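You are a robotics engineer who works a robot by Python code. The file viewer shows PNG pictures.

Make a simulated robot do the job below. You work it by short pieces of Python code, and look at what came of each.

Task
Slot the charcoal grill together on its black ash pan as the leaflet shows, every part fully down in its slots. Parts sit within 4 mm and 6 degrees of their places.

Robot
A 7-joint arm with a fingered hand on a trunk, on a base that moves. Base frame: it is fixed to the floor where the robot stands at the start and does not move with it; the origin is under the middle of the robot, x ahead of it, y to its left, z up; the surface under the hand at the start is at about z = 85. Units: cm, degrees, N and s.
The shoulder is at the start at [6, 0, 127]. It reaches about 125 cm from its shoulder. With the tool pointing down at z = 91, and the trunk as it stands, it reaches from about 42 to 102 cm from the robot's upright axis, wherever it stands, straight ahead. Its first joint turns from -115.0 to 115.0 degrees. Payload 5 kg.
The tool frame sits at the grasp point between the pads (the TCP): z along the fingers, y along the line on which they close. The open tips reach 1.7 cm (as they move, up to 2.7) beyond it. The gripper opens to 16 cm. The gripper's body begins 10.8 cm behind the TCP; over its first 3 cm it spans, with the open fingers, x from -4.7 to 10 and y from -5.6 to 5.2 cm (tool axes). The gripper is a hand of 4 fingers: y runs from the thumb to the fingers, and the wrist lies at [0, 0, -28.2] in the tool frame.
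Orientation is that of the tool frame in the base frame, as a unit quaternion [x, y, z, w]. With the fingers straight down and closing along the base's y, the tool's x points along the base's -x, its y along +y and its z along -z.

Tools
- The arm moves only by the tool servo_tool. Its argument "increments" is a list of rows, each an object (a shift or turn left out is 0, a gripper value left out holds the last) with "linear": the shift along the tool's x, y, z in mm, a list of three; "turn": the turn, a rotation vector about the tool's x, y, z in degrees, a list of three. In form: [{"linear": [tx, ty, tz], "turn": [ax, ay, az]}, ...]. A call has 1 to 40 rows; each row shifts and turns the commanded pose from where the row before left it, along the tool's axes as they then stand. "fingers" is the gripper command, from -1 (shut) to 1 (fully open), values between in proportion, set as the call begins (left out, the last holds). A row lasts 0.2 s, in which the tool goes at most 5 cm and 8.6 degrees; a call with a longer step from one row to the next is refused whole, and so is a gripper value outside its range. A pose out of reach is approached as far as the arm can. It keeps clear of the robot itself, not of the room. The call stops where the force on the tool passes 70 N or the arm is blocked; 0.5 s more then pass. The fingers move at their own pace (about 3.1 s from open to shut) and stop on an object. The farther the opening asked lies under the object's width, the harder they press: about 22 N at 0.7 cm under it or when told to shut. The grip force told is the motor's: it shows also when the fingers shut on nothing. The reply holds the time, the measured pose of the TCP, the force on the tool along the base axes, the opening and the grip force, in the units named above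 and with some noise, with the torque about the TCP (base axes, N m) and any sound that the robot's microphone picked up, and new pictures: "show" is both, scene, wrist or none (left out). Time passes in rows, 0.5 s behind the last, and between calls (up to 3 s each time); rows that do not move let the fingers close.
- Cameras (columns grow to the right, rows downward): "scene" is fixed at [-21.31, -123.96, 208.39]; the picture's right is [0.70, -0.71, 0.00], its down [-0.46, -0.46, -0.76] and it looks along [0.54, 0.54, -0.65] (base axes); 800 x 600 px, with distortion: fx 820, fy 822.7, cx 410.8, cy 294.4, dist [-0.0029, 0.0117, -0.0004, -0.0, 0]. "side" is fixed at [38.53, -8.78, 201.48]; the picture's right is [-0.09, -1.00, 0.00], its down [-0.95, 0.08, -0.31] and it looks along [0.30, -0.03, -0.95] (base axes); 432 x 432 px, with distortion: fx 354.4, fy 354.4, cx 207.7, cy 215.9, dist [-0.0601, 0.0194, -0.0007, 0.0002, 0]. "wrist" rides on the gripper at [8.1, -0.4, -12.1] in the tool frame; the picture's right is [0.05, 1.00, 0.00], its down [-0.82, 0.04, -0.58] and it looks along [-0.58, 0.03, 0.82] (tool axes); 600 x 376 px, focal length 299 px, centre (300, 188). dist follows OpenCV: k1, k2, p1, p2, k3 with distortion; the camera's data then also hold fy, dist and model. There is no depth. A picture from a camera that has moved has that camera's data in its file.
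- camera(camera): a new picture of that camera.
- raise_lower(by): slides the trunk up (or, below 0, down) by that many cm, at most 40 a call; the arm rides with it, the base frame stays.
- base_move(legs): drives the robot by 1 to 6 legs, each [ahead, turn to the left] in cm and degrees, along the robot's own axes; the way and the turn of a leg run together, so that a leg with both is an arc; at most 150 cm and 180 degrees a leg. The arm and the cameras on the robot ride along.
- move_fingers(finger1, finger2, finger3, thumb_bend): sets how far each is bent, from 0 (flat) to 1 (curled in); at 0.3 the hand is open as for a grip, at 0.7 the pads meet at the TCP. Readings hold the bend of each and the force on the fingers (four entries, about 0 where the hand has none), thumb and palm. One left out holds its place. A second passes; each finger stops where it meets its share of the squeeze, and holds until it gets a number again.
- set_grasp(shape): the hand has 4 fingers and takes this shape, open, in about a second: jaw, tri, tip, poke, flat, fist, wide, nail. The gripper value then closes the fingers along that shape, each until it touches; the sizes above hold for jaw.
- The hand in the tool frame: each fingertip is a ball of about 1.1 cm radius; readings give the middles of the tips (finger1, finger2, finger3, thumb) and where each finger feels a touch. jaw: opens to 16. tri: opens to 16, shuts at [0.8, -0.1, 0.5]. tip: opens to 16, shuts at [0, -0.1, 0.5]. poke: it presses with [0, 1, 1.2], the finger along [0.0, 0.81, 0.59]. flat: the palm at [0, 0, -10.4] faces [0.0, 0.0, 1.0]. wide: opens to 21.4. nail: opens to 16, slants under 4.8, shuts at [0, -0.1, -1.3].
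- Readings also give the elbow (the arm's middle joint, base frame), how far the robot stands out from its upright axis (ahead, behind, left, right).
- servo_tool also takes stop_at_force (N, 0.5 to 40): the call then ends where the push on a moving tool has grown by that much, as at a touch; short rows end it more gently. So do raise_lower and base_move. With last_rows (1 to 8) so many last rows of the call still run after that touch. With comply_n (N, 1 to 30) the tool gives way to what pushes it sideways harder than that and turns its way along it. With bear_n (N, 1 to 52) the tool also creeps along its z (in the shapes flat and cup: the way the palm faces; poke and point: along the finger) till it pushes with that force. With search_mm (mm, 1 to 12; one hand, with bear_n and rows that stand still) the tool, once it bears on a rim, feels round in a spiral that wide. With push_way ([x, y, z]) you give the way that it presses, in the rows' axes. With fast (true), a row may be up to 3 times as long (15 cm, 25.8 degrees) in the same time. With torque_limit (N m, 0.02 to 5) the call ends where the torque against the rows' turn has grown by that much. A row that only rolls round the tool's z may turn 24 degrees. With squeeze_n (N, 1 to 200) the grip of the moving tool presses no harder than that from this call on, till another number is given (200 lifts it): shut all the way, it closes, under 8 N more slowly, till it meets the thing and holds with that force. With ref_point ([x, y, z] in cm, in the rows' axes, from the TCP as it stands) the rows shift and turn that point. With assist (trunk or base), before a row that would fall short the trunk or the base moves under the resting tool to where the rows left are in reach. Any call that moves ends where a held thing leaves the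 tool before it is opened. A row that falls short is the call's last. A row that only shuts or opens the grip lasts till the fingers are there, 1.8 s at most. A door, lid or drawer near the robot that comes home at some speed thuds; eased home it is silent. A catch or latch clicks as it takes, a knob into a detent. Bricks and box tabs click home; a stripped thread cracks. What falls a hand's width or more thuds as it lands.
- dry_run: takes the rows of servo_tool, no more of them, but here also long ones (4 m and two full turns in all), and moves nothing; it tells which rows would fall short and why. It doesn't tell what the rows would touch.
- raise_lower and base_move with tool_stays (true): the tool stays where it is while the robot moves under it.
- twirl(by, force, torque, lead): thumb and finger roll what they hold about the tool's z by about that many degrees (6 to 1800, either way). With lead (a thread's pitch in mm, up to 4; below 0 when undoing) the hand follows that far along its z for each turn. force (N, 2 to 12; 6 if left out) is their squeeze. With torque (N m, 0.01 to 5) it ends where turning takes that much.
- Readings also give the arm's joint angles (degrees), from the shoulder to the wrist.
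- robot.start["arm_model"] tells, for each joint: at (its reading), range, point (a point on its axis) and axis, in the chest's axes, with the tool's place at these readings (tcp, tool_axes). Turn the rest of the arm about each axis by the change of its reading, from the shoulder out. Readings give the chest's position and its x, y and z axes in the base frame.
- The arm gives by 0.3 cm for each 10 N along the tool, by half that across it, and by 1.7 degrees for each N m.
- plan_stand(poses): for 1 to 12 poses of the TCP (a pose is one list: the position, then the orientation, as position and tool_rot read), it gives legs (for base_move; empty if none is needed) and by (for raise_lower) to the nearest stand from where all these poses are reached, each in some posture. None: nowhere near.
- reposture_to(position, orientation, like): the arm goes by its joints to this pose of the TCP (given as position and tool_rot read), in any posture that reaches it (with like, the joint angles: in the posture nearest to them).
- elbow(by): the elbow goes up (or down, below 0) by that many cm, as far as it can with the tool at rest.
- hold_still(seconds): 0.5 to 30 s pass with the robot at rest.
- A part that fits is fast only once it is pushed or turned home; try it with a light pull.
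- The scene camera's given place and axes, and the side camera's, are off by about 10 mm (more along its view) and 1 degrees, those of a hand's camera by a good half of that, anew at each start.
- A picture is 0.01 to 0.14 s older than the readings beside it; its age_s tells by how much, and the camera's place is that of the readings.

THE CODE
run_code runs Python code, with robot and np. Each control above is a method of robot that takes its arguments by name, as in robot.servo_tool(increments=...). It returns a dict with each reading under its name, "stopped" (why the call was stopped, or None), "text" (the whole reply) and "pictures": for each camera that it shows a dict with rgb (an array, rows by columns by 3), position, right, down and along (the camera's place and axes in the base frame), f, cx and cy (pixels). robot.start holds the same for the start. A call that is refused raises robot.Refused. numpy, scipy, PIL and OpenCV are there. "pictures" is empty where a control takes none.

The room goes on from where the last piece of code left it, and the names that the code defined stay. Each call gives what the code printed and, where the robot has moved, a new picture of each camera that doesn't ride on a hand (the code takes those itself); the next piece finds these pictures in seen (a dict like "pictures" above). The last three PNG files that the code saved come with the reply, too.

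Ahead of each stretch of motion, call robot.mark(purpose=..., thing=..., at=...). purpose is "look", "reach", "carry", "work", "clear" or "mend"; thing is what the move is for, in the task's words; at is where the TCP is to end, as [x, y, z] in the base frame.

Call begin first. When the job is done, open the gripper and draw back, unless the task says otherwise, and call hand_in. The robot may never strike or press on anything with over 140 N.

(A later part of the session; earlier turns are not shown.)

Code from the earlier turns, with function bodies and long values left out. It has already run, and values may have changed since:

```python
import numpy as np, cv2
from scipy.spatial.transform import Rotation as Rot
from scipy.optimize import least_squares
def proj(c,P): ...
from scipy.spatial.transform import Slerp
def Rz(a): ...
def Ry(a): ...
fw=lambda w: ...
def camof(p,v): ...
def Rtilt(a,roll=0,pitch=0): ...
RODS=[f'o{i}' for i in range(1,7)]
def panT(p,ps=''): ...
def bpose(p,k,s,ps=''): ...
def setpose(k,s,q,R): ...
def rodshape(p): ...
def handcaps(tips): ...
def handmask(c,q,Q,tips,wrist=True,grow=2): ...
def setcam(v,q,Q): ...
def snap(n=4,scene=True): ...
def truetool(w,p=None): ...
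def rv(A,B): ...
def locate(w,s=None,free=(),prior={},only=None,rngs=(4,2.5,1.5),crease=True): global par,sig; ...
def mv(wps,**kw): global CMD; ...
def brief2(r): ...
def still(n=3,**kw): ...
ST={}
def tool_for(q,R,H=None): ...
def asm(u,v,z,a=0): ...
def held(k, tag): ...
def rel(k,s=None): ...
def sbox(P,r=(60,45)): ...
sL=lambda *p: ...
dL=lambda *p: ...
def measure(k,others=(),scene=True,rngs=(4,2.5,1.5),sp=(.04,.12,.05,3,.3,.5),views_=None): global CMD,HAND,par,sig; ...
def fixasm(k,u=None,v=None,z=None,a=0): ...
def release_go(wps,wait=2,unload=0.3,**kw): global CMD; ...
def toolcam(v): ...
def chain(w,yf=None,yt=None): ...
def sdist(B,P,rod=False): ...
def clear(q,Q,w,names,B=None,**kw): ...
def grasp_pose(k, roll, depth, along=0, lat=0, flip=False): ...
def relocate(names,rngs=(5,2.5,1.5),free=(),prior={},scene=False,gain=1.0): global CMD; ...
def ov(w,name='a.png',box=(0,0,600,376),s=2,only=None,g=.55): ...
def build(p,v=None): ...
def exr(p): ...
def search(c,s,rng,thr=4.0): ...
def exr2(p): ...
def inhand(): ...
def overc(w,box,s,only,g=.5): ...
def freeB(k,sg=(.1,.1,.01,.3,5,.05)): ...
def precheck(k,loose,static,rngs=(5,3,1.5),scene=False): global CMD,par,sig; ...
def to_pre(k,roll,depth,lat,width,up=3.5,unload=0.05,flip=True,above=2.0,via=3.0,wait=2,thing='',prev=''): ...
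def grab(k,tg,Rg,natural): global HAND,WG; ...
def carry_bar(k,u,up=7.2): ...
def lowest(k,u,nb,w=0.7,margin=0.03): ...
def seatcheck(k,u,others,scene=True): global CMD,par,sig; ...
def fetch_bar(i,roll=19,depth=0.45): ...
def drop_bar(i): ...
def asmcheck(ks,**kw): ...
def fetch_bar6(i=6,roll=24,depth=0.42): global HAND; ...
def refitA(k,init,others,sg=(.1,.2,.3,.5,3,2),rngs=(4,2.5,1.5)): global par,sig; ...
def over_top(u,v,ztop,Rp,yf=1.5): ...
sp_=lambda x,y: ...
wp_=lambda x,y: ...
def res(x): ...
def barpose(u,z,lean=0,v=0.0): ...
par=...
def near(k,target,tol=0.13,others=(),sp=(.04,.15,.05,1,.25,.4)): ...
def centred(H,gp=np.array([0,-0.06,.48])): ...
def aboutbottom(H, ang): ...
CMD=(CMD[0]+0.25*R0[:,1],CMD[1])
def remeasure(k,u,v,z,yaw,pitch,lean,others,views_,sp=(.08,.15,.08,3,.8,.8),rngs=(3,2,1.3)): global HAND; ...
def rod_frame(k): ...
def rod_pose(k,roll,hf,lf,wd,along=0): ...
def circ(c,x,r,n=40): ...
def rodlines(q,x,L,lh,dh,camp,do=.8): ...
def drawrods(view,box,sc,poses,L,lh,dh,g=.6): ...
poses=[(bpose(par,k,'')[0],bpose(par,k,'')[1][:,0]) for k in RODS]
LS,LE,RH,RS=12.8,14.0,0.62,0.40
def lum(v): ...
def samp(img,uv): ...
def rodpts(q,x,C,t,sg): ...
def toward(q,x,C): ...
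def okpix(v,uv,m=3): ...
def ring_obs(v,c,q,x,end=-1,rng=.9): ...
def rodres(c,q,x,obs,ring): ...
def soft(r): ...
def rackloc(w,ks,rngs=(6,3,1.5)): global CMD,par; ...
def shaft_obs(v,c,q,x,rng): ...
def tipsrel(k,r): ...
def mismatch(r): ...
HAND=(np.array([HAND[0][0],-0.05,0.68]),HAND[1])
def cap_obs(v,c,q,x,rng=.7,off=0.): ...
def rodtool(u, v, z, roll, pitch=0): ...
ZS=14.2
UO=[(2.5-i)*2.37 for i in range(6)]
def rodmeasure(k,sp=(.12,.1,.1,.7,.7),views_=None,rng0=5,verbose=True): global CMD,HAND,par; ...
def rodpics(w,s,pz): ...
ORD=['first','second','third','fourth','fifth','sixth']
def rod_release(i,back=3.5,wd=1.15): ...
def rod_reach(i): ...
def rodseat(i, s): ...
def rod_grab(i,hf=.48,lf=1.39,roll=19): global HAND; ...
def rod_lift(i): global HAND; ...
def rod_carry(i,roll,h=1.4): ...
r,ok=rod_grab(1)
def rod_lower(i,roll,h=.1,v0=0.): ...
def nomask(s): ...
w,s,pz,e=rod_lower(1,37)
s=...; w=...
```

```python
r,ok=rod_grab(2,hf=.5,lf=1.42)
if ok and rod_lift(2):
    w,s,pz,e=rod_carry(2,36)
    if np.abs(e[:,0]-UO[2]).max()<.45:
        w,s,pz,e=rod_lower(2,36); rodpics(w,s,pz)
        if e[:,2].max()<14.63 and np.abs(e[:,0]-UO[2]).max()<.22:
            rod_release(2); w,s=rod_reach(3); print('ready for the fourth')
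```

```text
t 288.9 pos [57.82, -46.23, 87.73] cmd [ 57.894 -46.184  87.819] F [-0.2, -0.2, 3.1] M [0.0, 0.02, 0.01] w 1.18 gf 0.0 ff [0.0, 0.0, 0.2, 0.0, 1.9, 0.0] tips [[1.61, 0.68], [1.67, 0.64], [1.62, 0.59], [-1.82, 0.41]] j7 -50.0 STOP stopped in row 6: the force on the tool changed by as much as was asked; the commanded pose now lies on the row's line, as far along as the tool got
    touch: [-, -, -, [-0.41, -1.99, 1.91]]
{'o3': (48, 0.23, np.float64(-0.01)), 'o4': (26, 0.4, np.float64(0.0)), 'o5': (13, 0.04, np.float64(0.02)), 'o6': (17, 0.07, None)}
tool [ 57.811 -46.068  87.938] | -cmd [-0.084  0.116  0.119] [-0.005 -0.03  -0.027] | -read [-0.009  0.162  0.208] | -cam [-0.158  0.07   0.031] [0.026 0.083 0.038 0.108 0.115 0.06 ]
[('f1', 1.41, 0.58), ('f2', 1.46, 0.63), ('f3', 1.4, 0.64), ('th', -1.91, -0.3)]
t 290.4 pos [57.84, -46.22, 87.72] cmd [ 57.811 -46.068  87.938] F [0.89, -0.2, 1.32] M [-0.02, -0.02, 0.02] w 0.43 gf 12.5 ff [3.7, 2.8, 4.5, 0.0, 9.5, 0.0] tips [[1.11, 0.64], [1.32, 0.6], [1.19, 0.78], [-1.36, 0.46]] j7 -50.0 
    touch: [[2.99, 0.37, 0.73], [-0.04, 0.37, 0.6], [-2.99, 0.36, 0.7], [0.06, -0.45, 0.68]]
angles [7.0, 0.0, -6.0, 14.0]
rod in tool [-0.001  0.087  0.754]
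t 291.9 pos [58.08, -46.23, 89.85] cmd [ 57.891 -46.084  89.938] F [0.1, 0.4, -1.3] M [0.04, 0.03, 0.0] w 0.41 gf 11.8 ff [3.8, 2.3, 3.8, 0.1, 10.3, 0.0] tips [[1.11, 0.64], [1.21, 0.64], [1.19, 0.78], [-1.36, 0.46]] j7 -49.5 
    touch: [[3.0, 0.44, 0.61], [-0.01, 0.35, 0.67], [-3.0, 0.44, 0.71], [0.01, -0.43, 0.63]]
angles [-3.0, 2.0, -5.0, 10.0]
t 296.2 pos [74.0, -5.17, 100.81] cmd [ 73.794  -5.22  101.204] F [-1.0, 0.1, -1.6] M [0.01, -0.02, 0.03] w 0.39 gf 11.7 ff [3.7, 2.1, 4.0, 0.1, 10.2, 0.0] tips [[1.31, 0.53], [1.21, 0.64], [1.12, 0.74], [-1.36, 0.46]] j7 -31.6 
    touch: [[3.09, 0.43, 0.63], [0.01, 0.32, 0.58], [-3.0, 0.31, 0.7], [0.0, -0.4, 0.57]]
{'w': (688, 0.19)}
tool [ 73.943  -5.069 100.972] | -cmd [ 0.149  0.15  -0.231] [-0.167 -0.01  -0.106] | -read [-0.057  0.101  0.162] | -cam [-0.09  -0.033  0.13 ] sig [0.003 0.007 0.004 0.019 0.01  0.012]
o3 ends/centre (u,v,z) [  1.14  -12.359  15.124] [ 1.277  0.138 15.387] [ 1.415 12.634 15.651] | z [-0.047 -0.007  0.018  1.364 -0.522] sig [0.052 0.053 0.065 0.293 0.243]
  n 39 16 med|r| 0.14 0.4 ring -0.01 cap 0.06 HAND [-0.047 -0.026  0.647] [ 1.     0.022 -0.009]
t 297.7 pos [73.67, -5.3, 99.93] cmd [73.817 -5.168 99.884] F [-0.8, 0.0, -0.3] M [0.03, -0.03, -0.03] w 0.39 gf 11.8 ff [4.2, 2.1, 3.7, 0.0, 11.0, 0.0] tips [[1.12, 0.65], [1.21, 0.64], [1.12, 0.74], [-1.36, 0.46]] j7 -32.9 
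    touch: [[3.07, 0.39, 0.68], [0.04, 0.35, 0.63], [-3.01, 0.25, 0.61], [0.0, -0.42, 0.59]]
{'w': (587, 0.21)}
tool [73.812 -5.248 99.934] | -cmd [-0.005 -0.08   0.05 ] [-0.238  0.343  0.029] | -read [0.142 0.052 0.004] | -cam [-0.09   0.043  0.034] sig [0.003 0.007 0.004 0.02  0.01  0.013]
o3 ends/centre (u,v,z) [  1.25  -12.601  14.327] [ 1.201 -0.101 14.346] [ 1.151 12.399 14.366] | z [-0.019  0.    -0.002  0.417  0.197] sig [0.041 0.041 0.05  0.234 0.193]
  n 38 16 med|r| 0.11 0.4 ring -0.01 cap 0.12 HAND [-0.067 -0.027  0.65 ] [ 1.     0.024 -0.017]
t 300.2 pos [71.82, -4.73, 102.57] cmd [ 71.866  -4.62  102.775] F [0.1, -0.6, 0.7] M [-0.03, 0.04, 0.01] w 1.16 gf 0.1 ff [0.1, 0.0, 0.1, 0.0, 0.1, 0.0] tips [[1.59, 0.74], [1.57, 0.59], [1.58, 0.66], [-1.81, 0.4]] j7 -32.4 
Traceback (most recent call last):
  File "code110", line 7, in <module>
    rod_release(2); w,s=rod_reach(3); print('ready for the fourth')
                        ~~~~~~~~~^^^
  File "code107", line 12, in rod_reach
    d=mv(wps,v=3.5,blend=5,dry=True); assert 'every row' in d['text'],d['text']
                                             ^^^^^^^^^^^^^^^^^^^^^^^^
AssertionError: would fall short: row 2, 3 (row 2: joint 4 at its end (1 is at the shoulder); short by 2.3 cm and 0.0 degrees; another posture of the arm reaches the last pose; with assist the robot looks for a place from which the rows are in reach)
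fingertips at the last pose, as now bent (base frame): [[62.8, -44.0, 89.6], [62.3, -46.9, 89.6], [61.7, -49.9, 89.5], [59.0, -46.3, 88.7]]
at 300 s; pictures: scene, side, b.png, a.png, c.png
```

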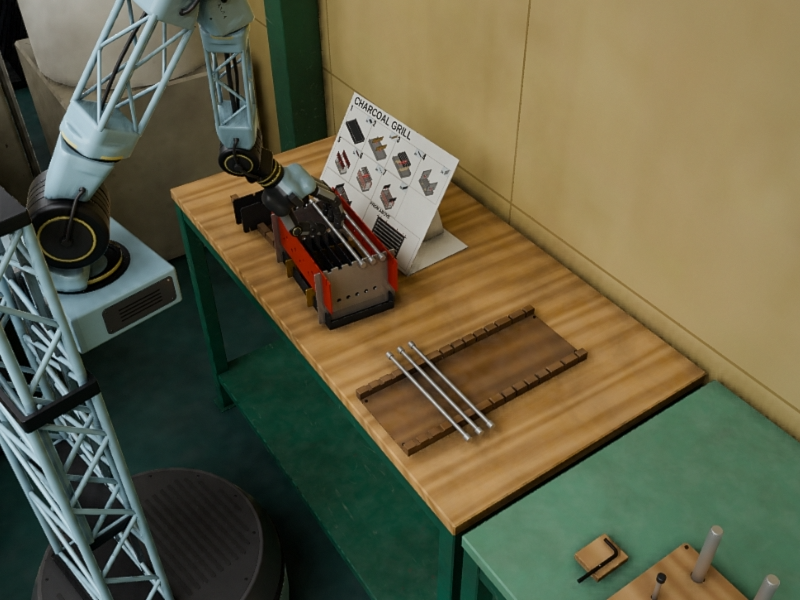

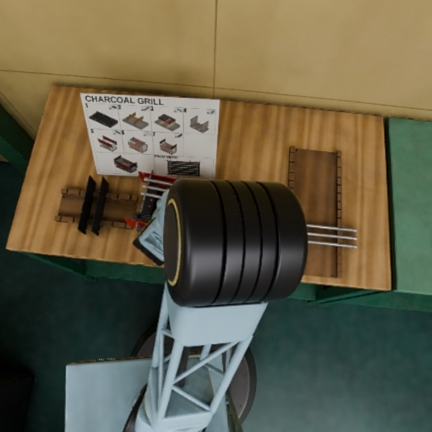

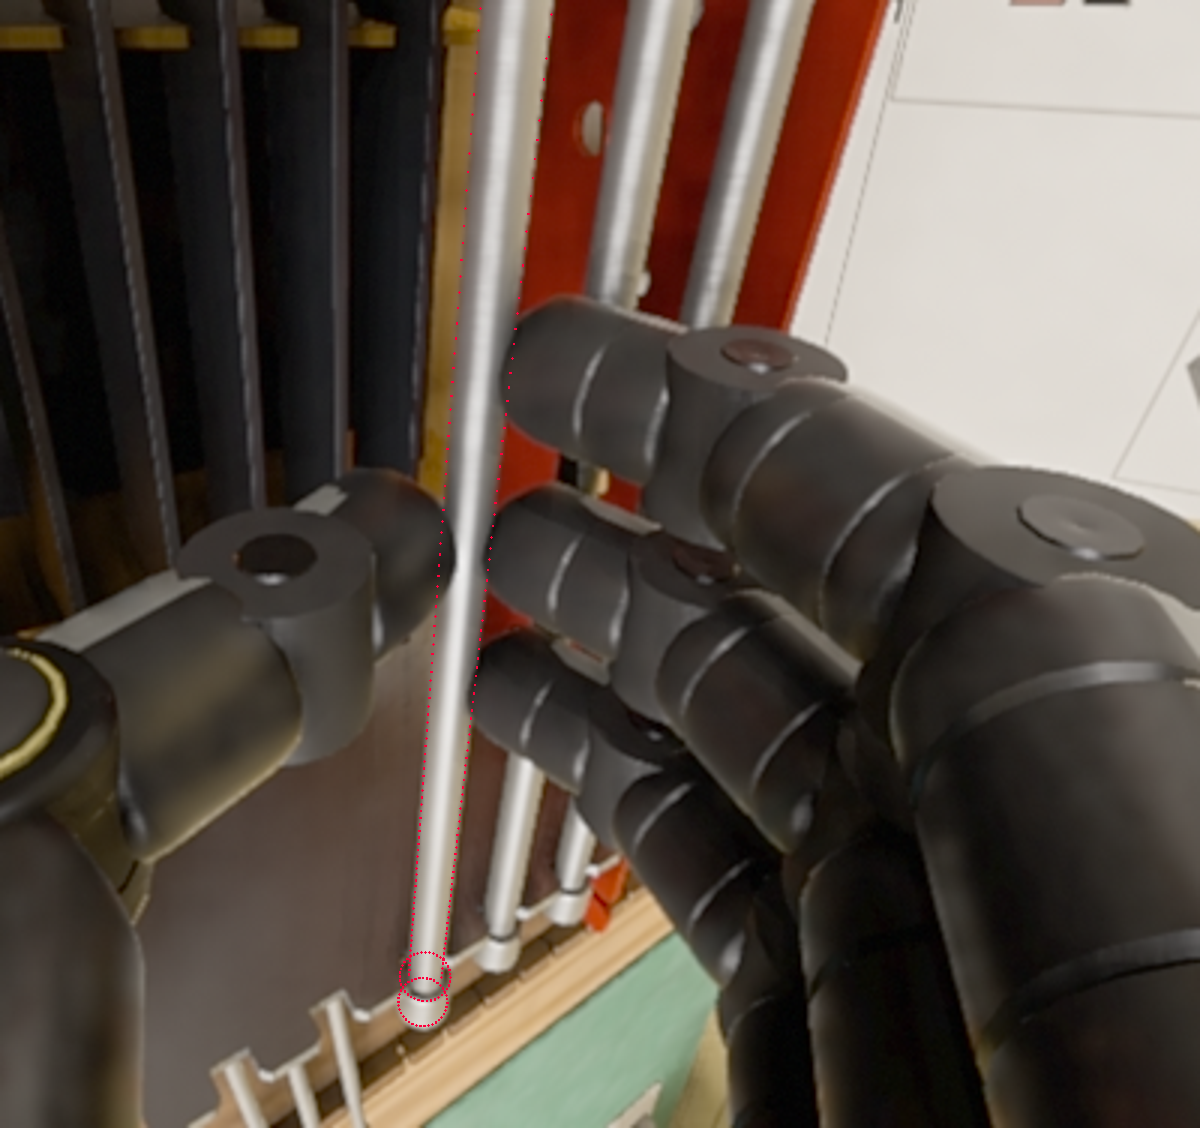

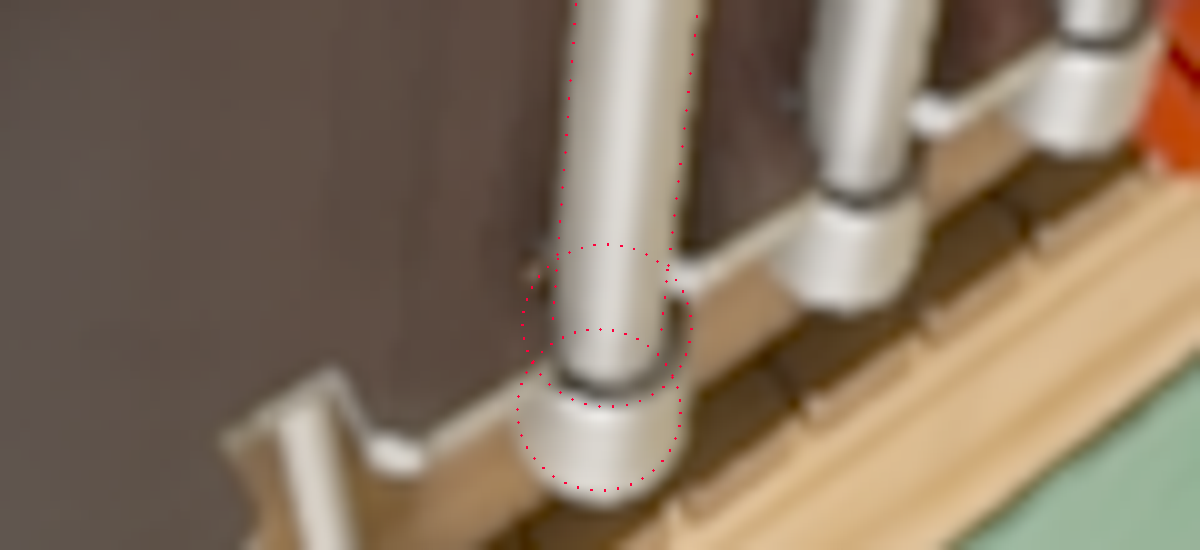

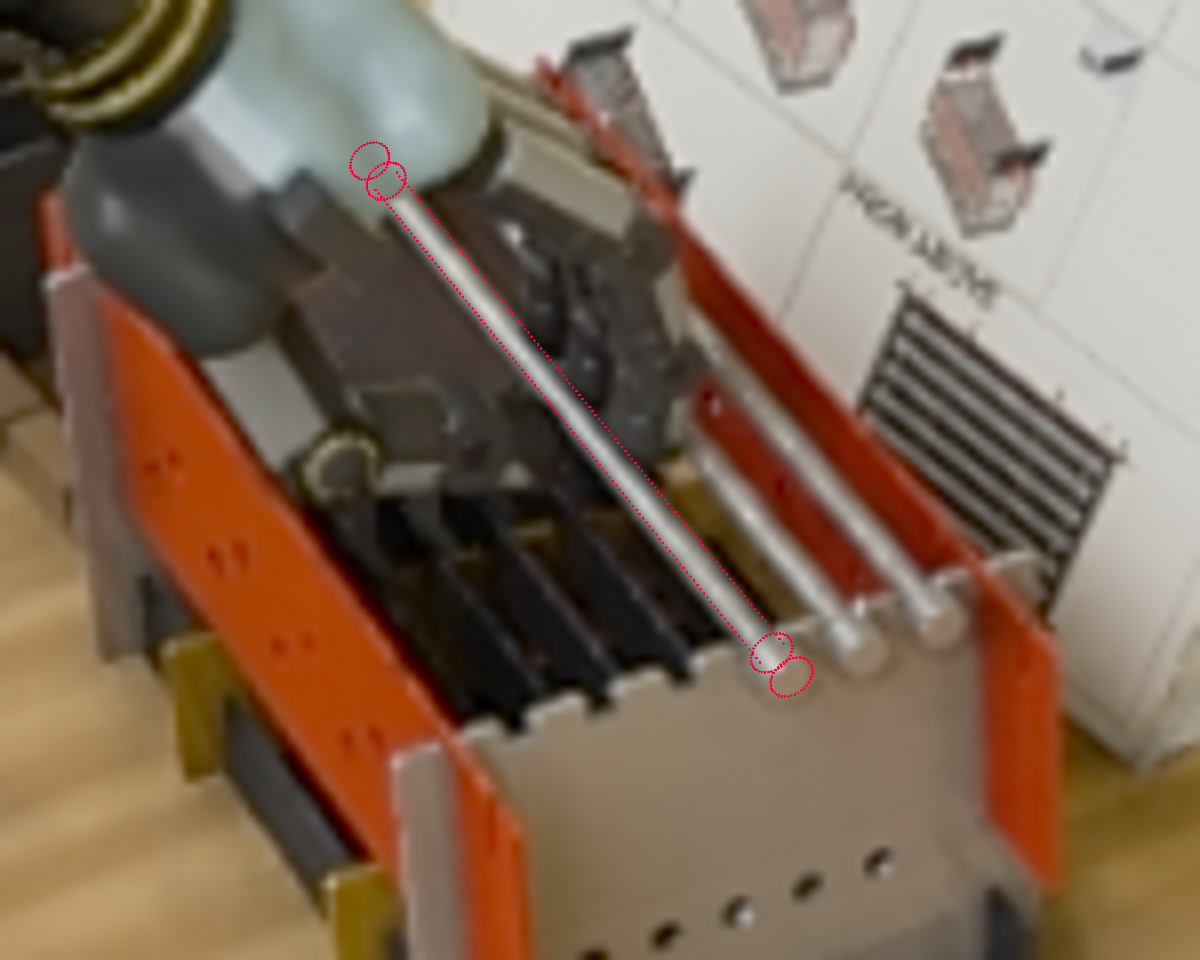

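```python
w,s=snap(12)
pzs=[rodseat(j,nomask(s)) for j in range(3)]; drawrods(s,(265,180,415,300),8,pzs,28.0,1.2,1.24).save('/tmp/d.png')
def rod_reach(i):
    k=RODS[i]; tg,Rg=rod_pose(k,19,.48,1.42,1.12)
    robot.mark(purpose='reach',thing=ORD[i]+' grate rod',at=[float(x) for x in tg])
    pm=np.r_[(CMD[0][:2]*0.35+tg[:2]*0.65),max(CMD[0][2]+1,104)]
    Rh=Slerp([0,1],Rot.from_matrix([CMD[1],Rg]))(.6).as_matrix()
    wps=[(np.r_[CMD[0][:2]*.8+tg[:2]*.2+[1,0],pm[2]],Rh),(pm,Rg),(tg+[0,0,6],Rg),(tg+[0,0,2.2],Rg)]
    d=mv(wps,v=3.5,blend=5,dry=True); assert 'every row' in d['text'],d['text']
    r=mv(wps,v=3.5,blend=5)
    w,s=snap(12); rackloc(w,RODS[i:]); return w,s
def rod_release(i,wd=1.15,unroll=7):
    k=RODS[i]; p0,R0_=CMD; p1=p0-R0_[:,2]*1.6; R1=Rot.from_rotvec(R0_[:,0]*np.radians(unroll)).as_matrix()@R0_
    if R1[2,1]>R0_[2,1]: R1=Rot.from_rotvec(-R0_[:,0]*np.radians(unroll)).as_matrix()@R0_
    p2=p1+[0,0,1.8]; wps=[(p1,R0_),(p2,R1)]
    d=release_go(wps,wait=3,unload=0.0,v=1.2,blend=.8,dry=True); assert 'every row' in d['text'],d['text']
    robot.mark(purpose='clear',thing=ORD[i]+' grate rod',at=[float(x) for x in p2])
    r=release_go(wps,wait=3,unload=0.0,fingers=fw(wd),v=1.2,blend=.8)
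    ST[k]='A'; setpose(k,'A',[UO[i],0,ZS],Rz(90)); return r
w,s=rod_reach(3)
r,ok=rod_grab(3,hf=.5,lf=1.43)
if ok and rod_lift(3):
    w,s,pz,e=rod_carry(3,31)
    if np.abs(e[:,0]-UO[3]).max()<.45:
        w,s,pz,e=rod_lower(3,31,h=.2); rodpics(w,s,pz)
```

```text
o1 above seat (-v end,+v end), v shift [ 0.04  0.18 -0.16] 47 0.11
o2 above seat (-v end,+v end), v shift [ 0.16 -0.44 -0.28] 41 0.29
o3 above seat (-v end,+v end), v shift [-0.12 -0.19 -0.11] 49 0.07
t 304.1 pos [60.56, -46.73, 89.51] cmd [ 60.549 -46.582  89.961] F [-0.5, 0.5, -0.3] M [0.02, 0.02, 0.04] w 1.17 gf 0.1 ff [0.0, 0.0, 0.0, 0.0, 0.0, 0.1] tips [[1.59, 0.74], [1.57, 0.59], [1.58, 0.66], [-1.81, 0.4]] j7 -67.0 
{'o4': (53, 0.21, np.float64(-0.01)), 'o5': (22, 0.29, np.float64(0.01)), 'o6': (14, 0.06, None)}
tool [ 60.495 -46.58   89.653] | -cmd [-0.055  0.003 -0.308] [ 0.168 -0.06  -0.015] | -read [-0.065  0.15   0.143] | -cam [0.035 0.052 0.146] [0.034 0.089 0.042 0.116 0.135 0.059]
t 305.9 pos [60.73, -46.67, 87.74] cmd [ 60.718 -46.66   87.818] F [-1.0, 0.5, 1.3] M [-0.03, 0.01, 0.03] w 1.15 gf 0.0 ff [0.1, 0.0, 0.2, 0.0, 0.7, 0.0] tips [[1.59, 0.74], [1.57, 0.59], [1.58, 0.66], [-1.81, 0.4]] j7 -67.1 STOP stopped in row 5: the force on the tool changed by as much as was asked; the commanded pose now lies on the row's line, as far along as the tool got
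    touch: [-, -, -, [-0.29, -1.95, 1.87]]
{'o4': (45, 0.2, np.float64(-0.02)), 'o5': (25, 0.33, np.float64(-0.01)), 'o6': (13, 0.08, np.float64(0.04))}
tool [ 60.565 -46.62   87.914] | -cmd [-0.154  0.04   0.096] [ 0.023 -0.013 -0.024] | -read [-0.165  0.05   0.174] | -cam [-0.142  0.031  0.018] [0.029 0.085 0.038 0.11  0.128 0.061]
[('f1', 1.42, 0.49), ('f2', 1.35, 0.61), ('f3', 1.38, 0.54), ('th', -1.9, -0.31)]
t 307.1 pos [60.76, -46.67, 87.7] cmd [ 60.565 -46.62   87.914] F [-0.02, 0.11, 1.25] M [-0.03, -0.02, 0.0] w 0.38 gf 11.8 ff [3.6, 3.1, 4.4, 0.0, 10.7, 0.1] tips [[1.2, 0.6], [1.2, 0.55], [1.27, 0.7], [-1.36, 0.45]] j7 -67.1 
    touch: [[2.95, 0.45, 0.71], [-0.04, 0.42, 0.6], [-3.05, 0.41, 0.66], [0.01, -0.46, 0.69]]
angles [8.0, 4.0, -3.0, 15.0]
rod in tool [0.032 0.09  0.729]
t 308.5 pos [60.8, -46.72, 89.85] cmd [ 60.647 -46.636  89.914] F [-0.2, 0.2, -0.8] M [0.01, 0.02, -0.02] w 0.4 gf 11.8 ff [3.8, 2.7, 4.1, 0.0, 11.2, 0.0] tips [[1.2, 0.6], [1.2, 0.55], [1.27, 0.7], [-1.36, 0.45]] j7 -66.3 
    touch: [[3.05, 0.43, 0.73], [-0.01, 0.35, 0.66], [-3.01, 0.49, 0.69], [-0.03, -0.33, 0.66]]
angles [10.0, 7.0, -1.0, 12.0]
t 312.8 pos [71.54, -4.54, 100.97] cmd [ 71.547  -4.582 101.259] F [0.0, 0.0, -0.6] M [0.0, 0.0, 0.0] w 0.39 gf 12.2 ff [3.7, 2.7, 3.9, 0.0, 10.8, 0.0] tips [[1.2, 0.6], [1.2, 0.55], [1.23, 0.61], [-1.36, 0.45]] j7 -41.7 
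    touch: [[3.01, 0.45, 0.69], [0.04, 0.41, 0.64], [-2.96, 0.25, 0.75], [0.03, -0.32, 0.56]]
{'w': (581, 0.19)}
tool [ 71.646  -4.479 101.175] | -cmd [ 0.099  0.103 -0.084] [0.047 0.244 0.108] | -read [0.106 0.061 0.205] | -cam [ 0.214  0.059 -0.052] sig [0.003 0.009 0.005 0.024 0.011 0.01 ]
o4 ends/centre (u,v,z) [ -1.205 -12.454  15.435] [-1.121  0.046 15.548] [-1.038 12.545 15.662] | z [-0.081  0.001  0.034  0.546 -0.49 ] sig [0.049 0.047 0.071 0.316 0.214]
  n 38 15 med|r| 0.19 0.3 ring -0.0 cap 0.04 HAND [-0.049 -0.012  0.668] [ 1.     0.011 -0.001]
t 314.3 pos [71.5, -4.54, 99.89] cmd [ 71.57   -4.501 100.025] F [-0.1, -0.4, -0.1] M [0.01, 0.01, -0.01] w 0.39 gf 12.1 ff [3.9, 2.6, 3.9, 0.1, 10.9, 0.1] tips [[1.2, 0.6], [1.2, 0.55], [1.23, 0.61], [-1.36, 0.45]] j7 -42.0 
    touch: [[3.04, 0.42, 0.68], [-0.04, 0.37, 0.6], [-2.94, 0.29, 0.68], [-0.03, -0.4, 0.58]]
{'w': (683, 0.14)}
tool [71.508 -4.539 99.954] | -cmd [-0.062 -0.038 -0.071] [-0.601 -0.305  0.099] | -read [0.008 0.001 0.064] | -cam [0.076 0.098 0.106] sig [0.003 0.007 0.004 0.02  0.008 0.008]
o4 ends/centre (u,v,z) [ -1.206 -12.59   14.427] [-1.236 -0.09  14.352] [-1.266 12.41  14.278] | z [-0.032 -0.007  0.02   0.148  0.041] sig [0.041 0.037 0.054 0.249 0.174]
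  n 38 16 med|r| 0.11 0.4 ring 0.0 cap 0.11 HAND [-0.081 -0.008  0.647] [ 1.     0.012 -0.004]
at 314 s; pictures: scene, side, b.png, a.png, c.png
```

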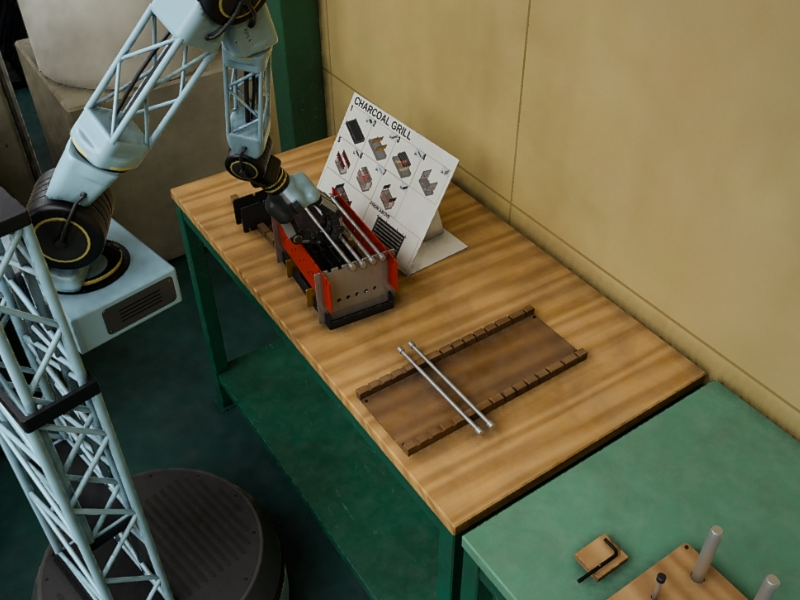

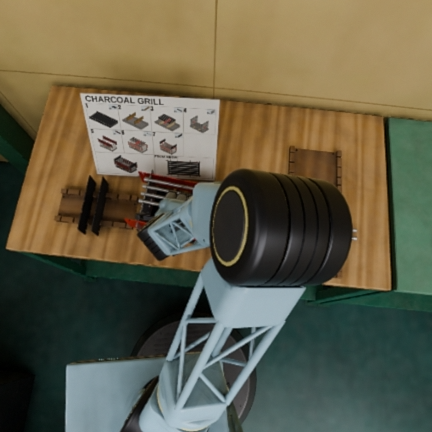

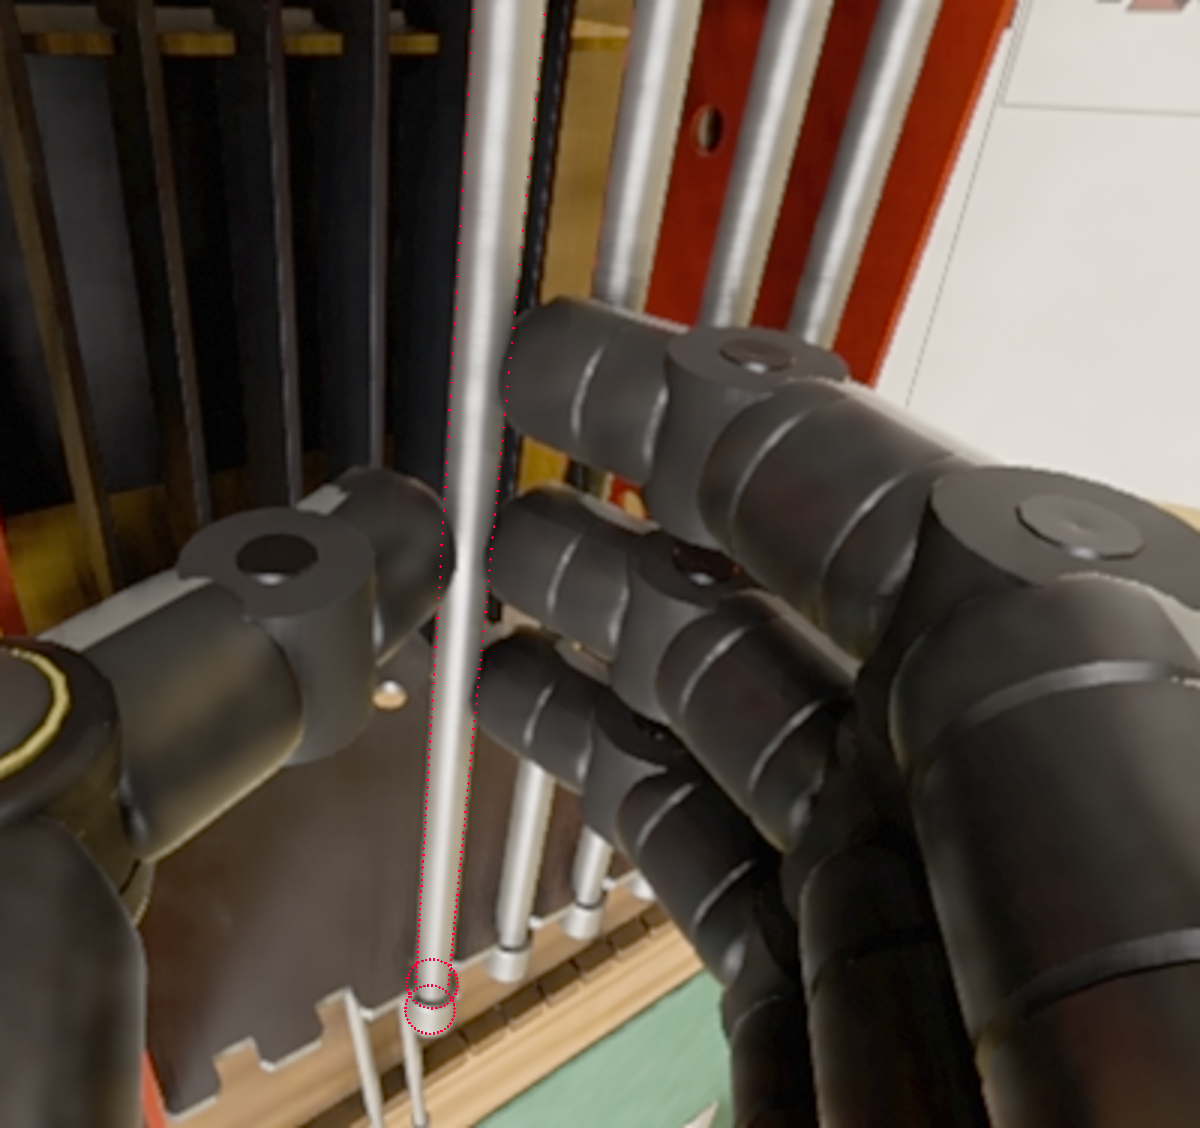

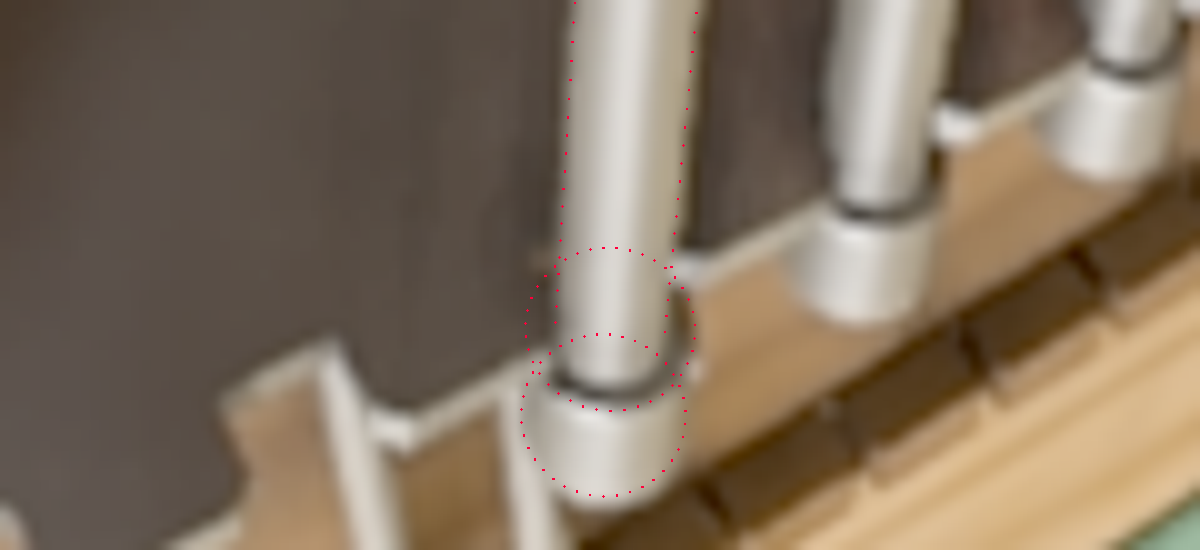

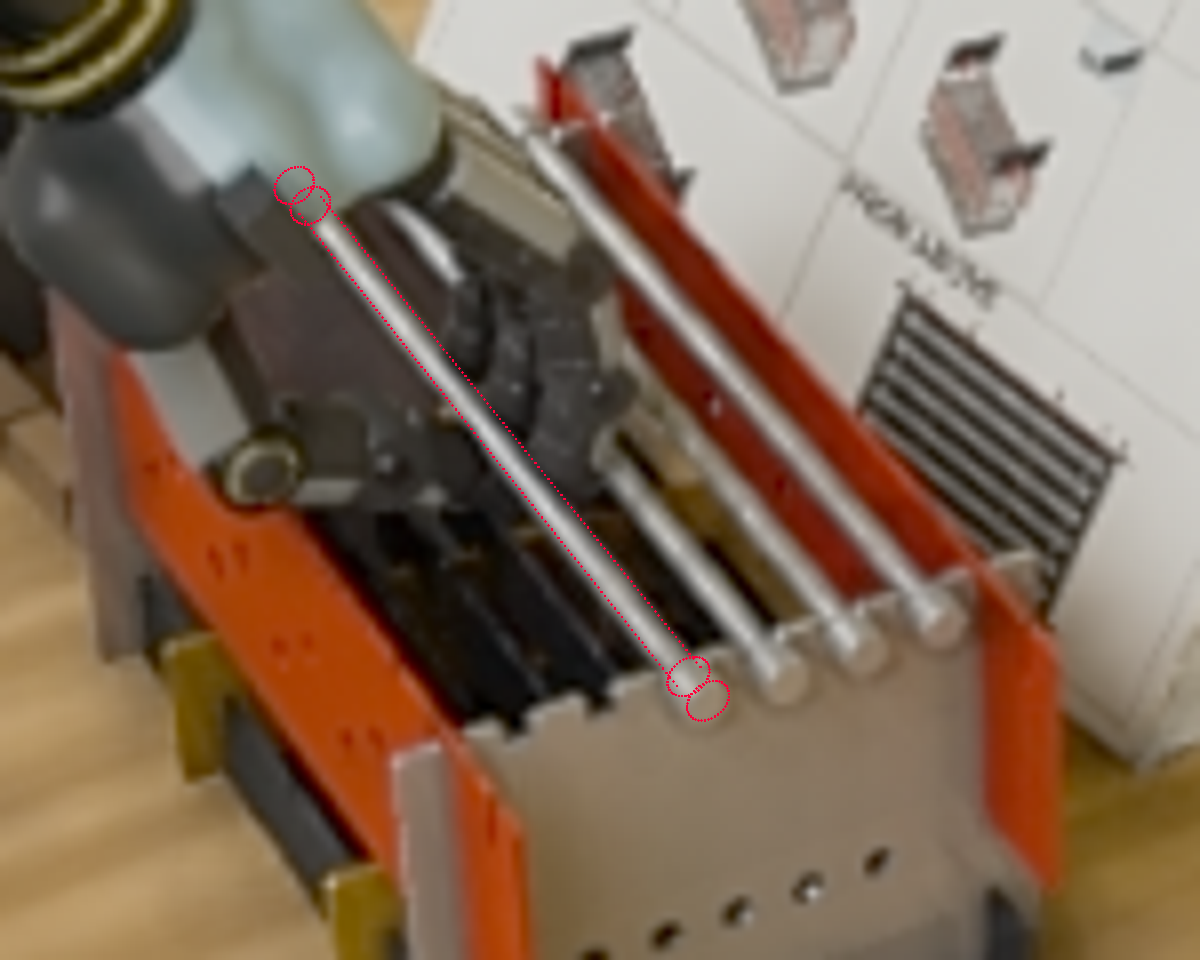

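```python
rod_release(3); w,s=rod_reach(4)
r,ok=rod_grab(4,hf=.5,lf=1.43)
if ok and rod_lift(4):
    w,s,pz,e=rod_carry(4,24)
    if np.abs(e[:,0]-UO[4]).max()<.45:
        w,s,pz,e=rod_lower(4,24,h=.33,v0=.03); rodpics(w,s,pz)
```

```text
t 316.9 pos [70.68, -4.53, 103.01] cmd [ 70.711  -4.288 103.119] F [0.1, 0.7, 0.0] M [0.01, 0.02, 0.02] w 1.11 gf 0.1 ff [0.1, 0.0, 0.1, 0.1, 0.1, 0.0] tips [[1.56, 0.71], [1.6, 0.6], [1.59, 0.71], [-1.79, 0.38]] j7 -58.2 
t 321.2 pos [63.32, -47.04, 89.6] cmd [ 63.297 -47.1    89.961] F [0.7, 0.1, 0.5] M [-0.01, 0.01, -0.06] w 1.11 gf 0.0 ff [0.0, 0.0, 0.0, 0.0, 0.0, 0.1] tips [[1.56, 0.71], [1.6, 0.6], [1.59, 0.71], [-1.79, 0.38]] j7 -157.9 
{'o5': (53, 0.21, np.float64(-0.01)), 'o6': (23, 0.31, np.float64(0.01))}
tool [ 63.239 -46.956  89.733] | -cmd [-0.058  0.143 -0.228] [ 0.308  0.182 -0.145] | -read [-0.081  0.084  0.133] | -cam [-0.082  0.048  0.053] [0.037 0.094 0.05  0.119 0.14  0.059]
t 323.0 pos [63.22, -47.41, 87.95] cmd [ 63.328 -47.318  87.894] F [1.1, 0.0, 1.3] M [0.0, 0.02, -0.02] w 1.05 gf 0.1 ff [0.1, 0.1, 0.0, 0.0, 1.4, 0.0] tips [[1.56, 0.71], [1.6, 0.6], [1.59, 0.71], [-1.79, 0.38]] j7 -153.3 STOP stopped in row 5: the force on the tool changed by as much as was asked; the commanded pose now lies on the row's line, as far along as the tool got
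    touch: [-, -, -, [-0.04, -1.94, 1.9]]
{'o5': (43, 0.21, np.float64(-0.0)), 'o6': (25, 0.32, np.float64(0.01))}
tool [ 63.209 -47.216  87.959] | -cmd [-0.119  0.102  0.065] [ 0.038 -0.011 -0.051] | -read [-0.011  0.194  0.009] | -cam [-0.227  0.01   0.121] [0.034 0.092 0.046 0.113 0.139 0.063]
[('f1', 1.3, 0.54), ('f2', 1.3, 0.66), ('f3', 1.32, 0.55), ('th', -1.98, -0.24)]
t 324.2 pos [63.34, -47.31, 87.88] cmd [ 63.209 -47.216  87.959] F [0.67, -0.77, 1.0] M [-0.02, -0.01, -0.01] w 0.3 gf 12.1 ff [4.3, 3.5, 4.4, 0.0, 10.8, 0.1] tips [[1.17, 0.74], [1.17, 0.59], [1.26, 0.69], [-1.37, 0.41]] j7 -153.1 
    touch: [[2.91, 0.38, 0.73], [0.07, 0.34, 0.68], [-3.0, 0.42, 0.67], [0.04, -0.4, 0.55]]
angles [-1.0, 6.0, -1.0, 8.0]
rod in tool [0.132 0.157 0.8  ]
t 325.7 pos [63.44, -47.42, 89.76] cmd [ 63.338 -47.241  89.959] F [-0.3, 0.2, 0.3] M [0.05, 0.0, -0.02] w 0.29 gf 11.7 ff [4.1, 2.9, 4.1, 0.1, 11.5, 0.0] tips [[1.17, 0.74], [1.17, 0.59], [1.26, 0.69], [-1.37, 0.41]] j7 -156.7 
    touch: [[3.02, 0.32, 0.72], [-0.05, 0.36, 0.7], [-3.0, 0.4, 0.71], [0.0, -0.36, 0.7]]
angles [-1.0, 8.0, 1.0, 16.0]
t 330.0 pos [69.28, -4.13, 101.28] cmd [ 69.311  -4.016 101.321] F [0.8, -0.5, -1.3] M [0.0, -0.03, 0.0] w 0.32 gf 11.5 ff [4.2, 3.2, 4.1, 0.1, 11.3, 0.0] tips [[1.17, 0.74], [1.17, 0.59], [1.26, 0.69], [-1.37, 0.41]] j7 -62.9 
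    touch: [[2.99, 0.27, 0.73], [-0.02, 0.39, 0.65], [-3.02, 0.44, 0.66], [0.05, -0.34, 0.82]]
{'w': (717, 0.2)}
tool [ 69.284  -3.989 101.298] | -cmd [-0.027  0.027 -0.024] [ 0.119 -0.278  0.477] | -read [0.004 0.141 0.018] | -cam [ 0.08  -0.024  0.073] sig [0.004 0.01  0.005 0.026 0.01  0.009]
o5 ends/centre (u,v,z) [ -3.406 -12.591  15.422] [-3.557 -0.093 15.554] [-3.708 12.405 15.685] | z [-0.116  0.029 -0.024  0.412  0.215] sig [0.049 0.038 0.076 0.341 0.175]
  n 36 16 med|r| 0.13 0.46 ring -0.0 cap 0.04 HAND [ 0.016 -0.013  0.759] [ 1.    -0.003 -0.009]
t 331.5 pos [69.34, -3.9, 100.17] cmd [ 69.327  -3.862 100.275] F [0.1, -0.4, 1.0] M [0.0, 0.07, 0.01] w 0.35 gf 11.8 ff [4.2, 3.3, 4.2, 0.0, 13.3, 0.0] tips [[1.17, 0.74], [1.17, 0.59], [1.26, 0.69], [-1.37, 0.41]] j7 -62.6 
    touch: [[3.01, 0.28, 0.7], [-0.04, 0.38, 0.68], [-3.01, 0.37, 0.75], [-0.03, -0.39, 0.65]]
{'w': (724, 0.24)}
tool [ 69.336  -3.794 100.234] | -cmd [ 0.009  0.068 -0.042] [-0.796  0.577 -0.318] | -read [-0.004  0.106  0.064] | -cam [ 0.148 -0.006 -0.024] sig [0.004 0.01  0.005 0.026 0.01  0.008]
o5 ends/centre (u,v,z) [ -3.615 -12.455  14.673] [-3.567  0.043 14.487] [-3.518 12.542 14.3  ] | z [-0.041  0.003 -0.001  0.072  0.095] sig [0.04  0.029 0.059 0.272 0.138]
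  n 39 16 med|r| 0.1 0.5 ring 0.01 cap 0.1 HAND [-0.025 -0.01   0.761] [ 1.    -0.004 -0.011]
at 332 s; pictures: scene, side, b.png, a.png, c.png
```

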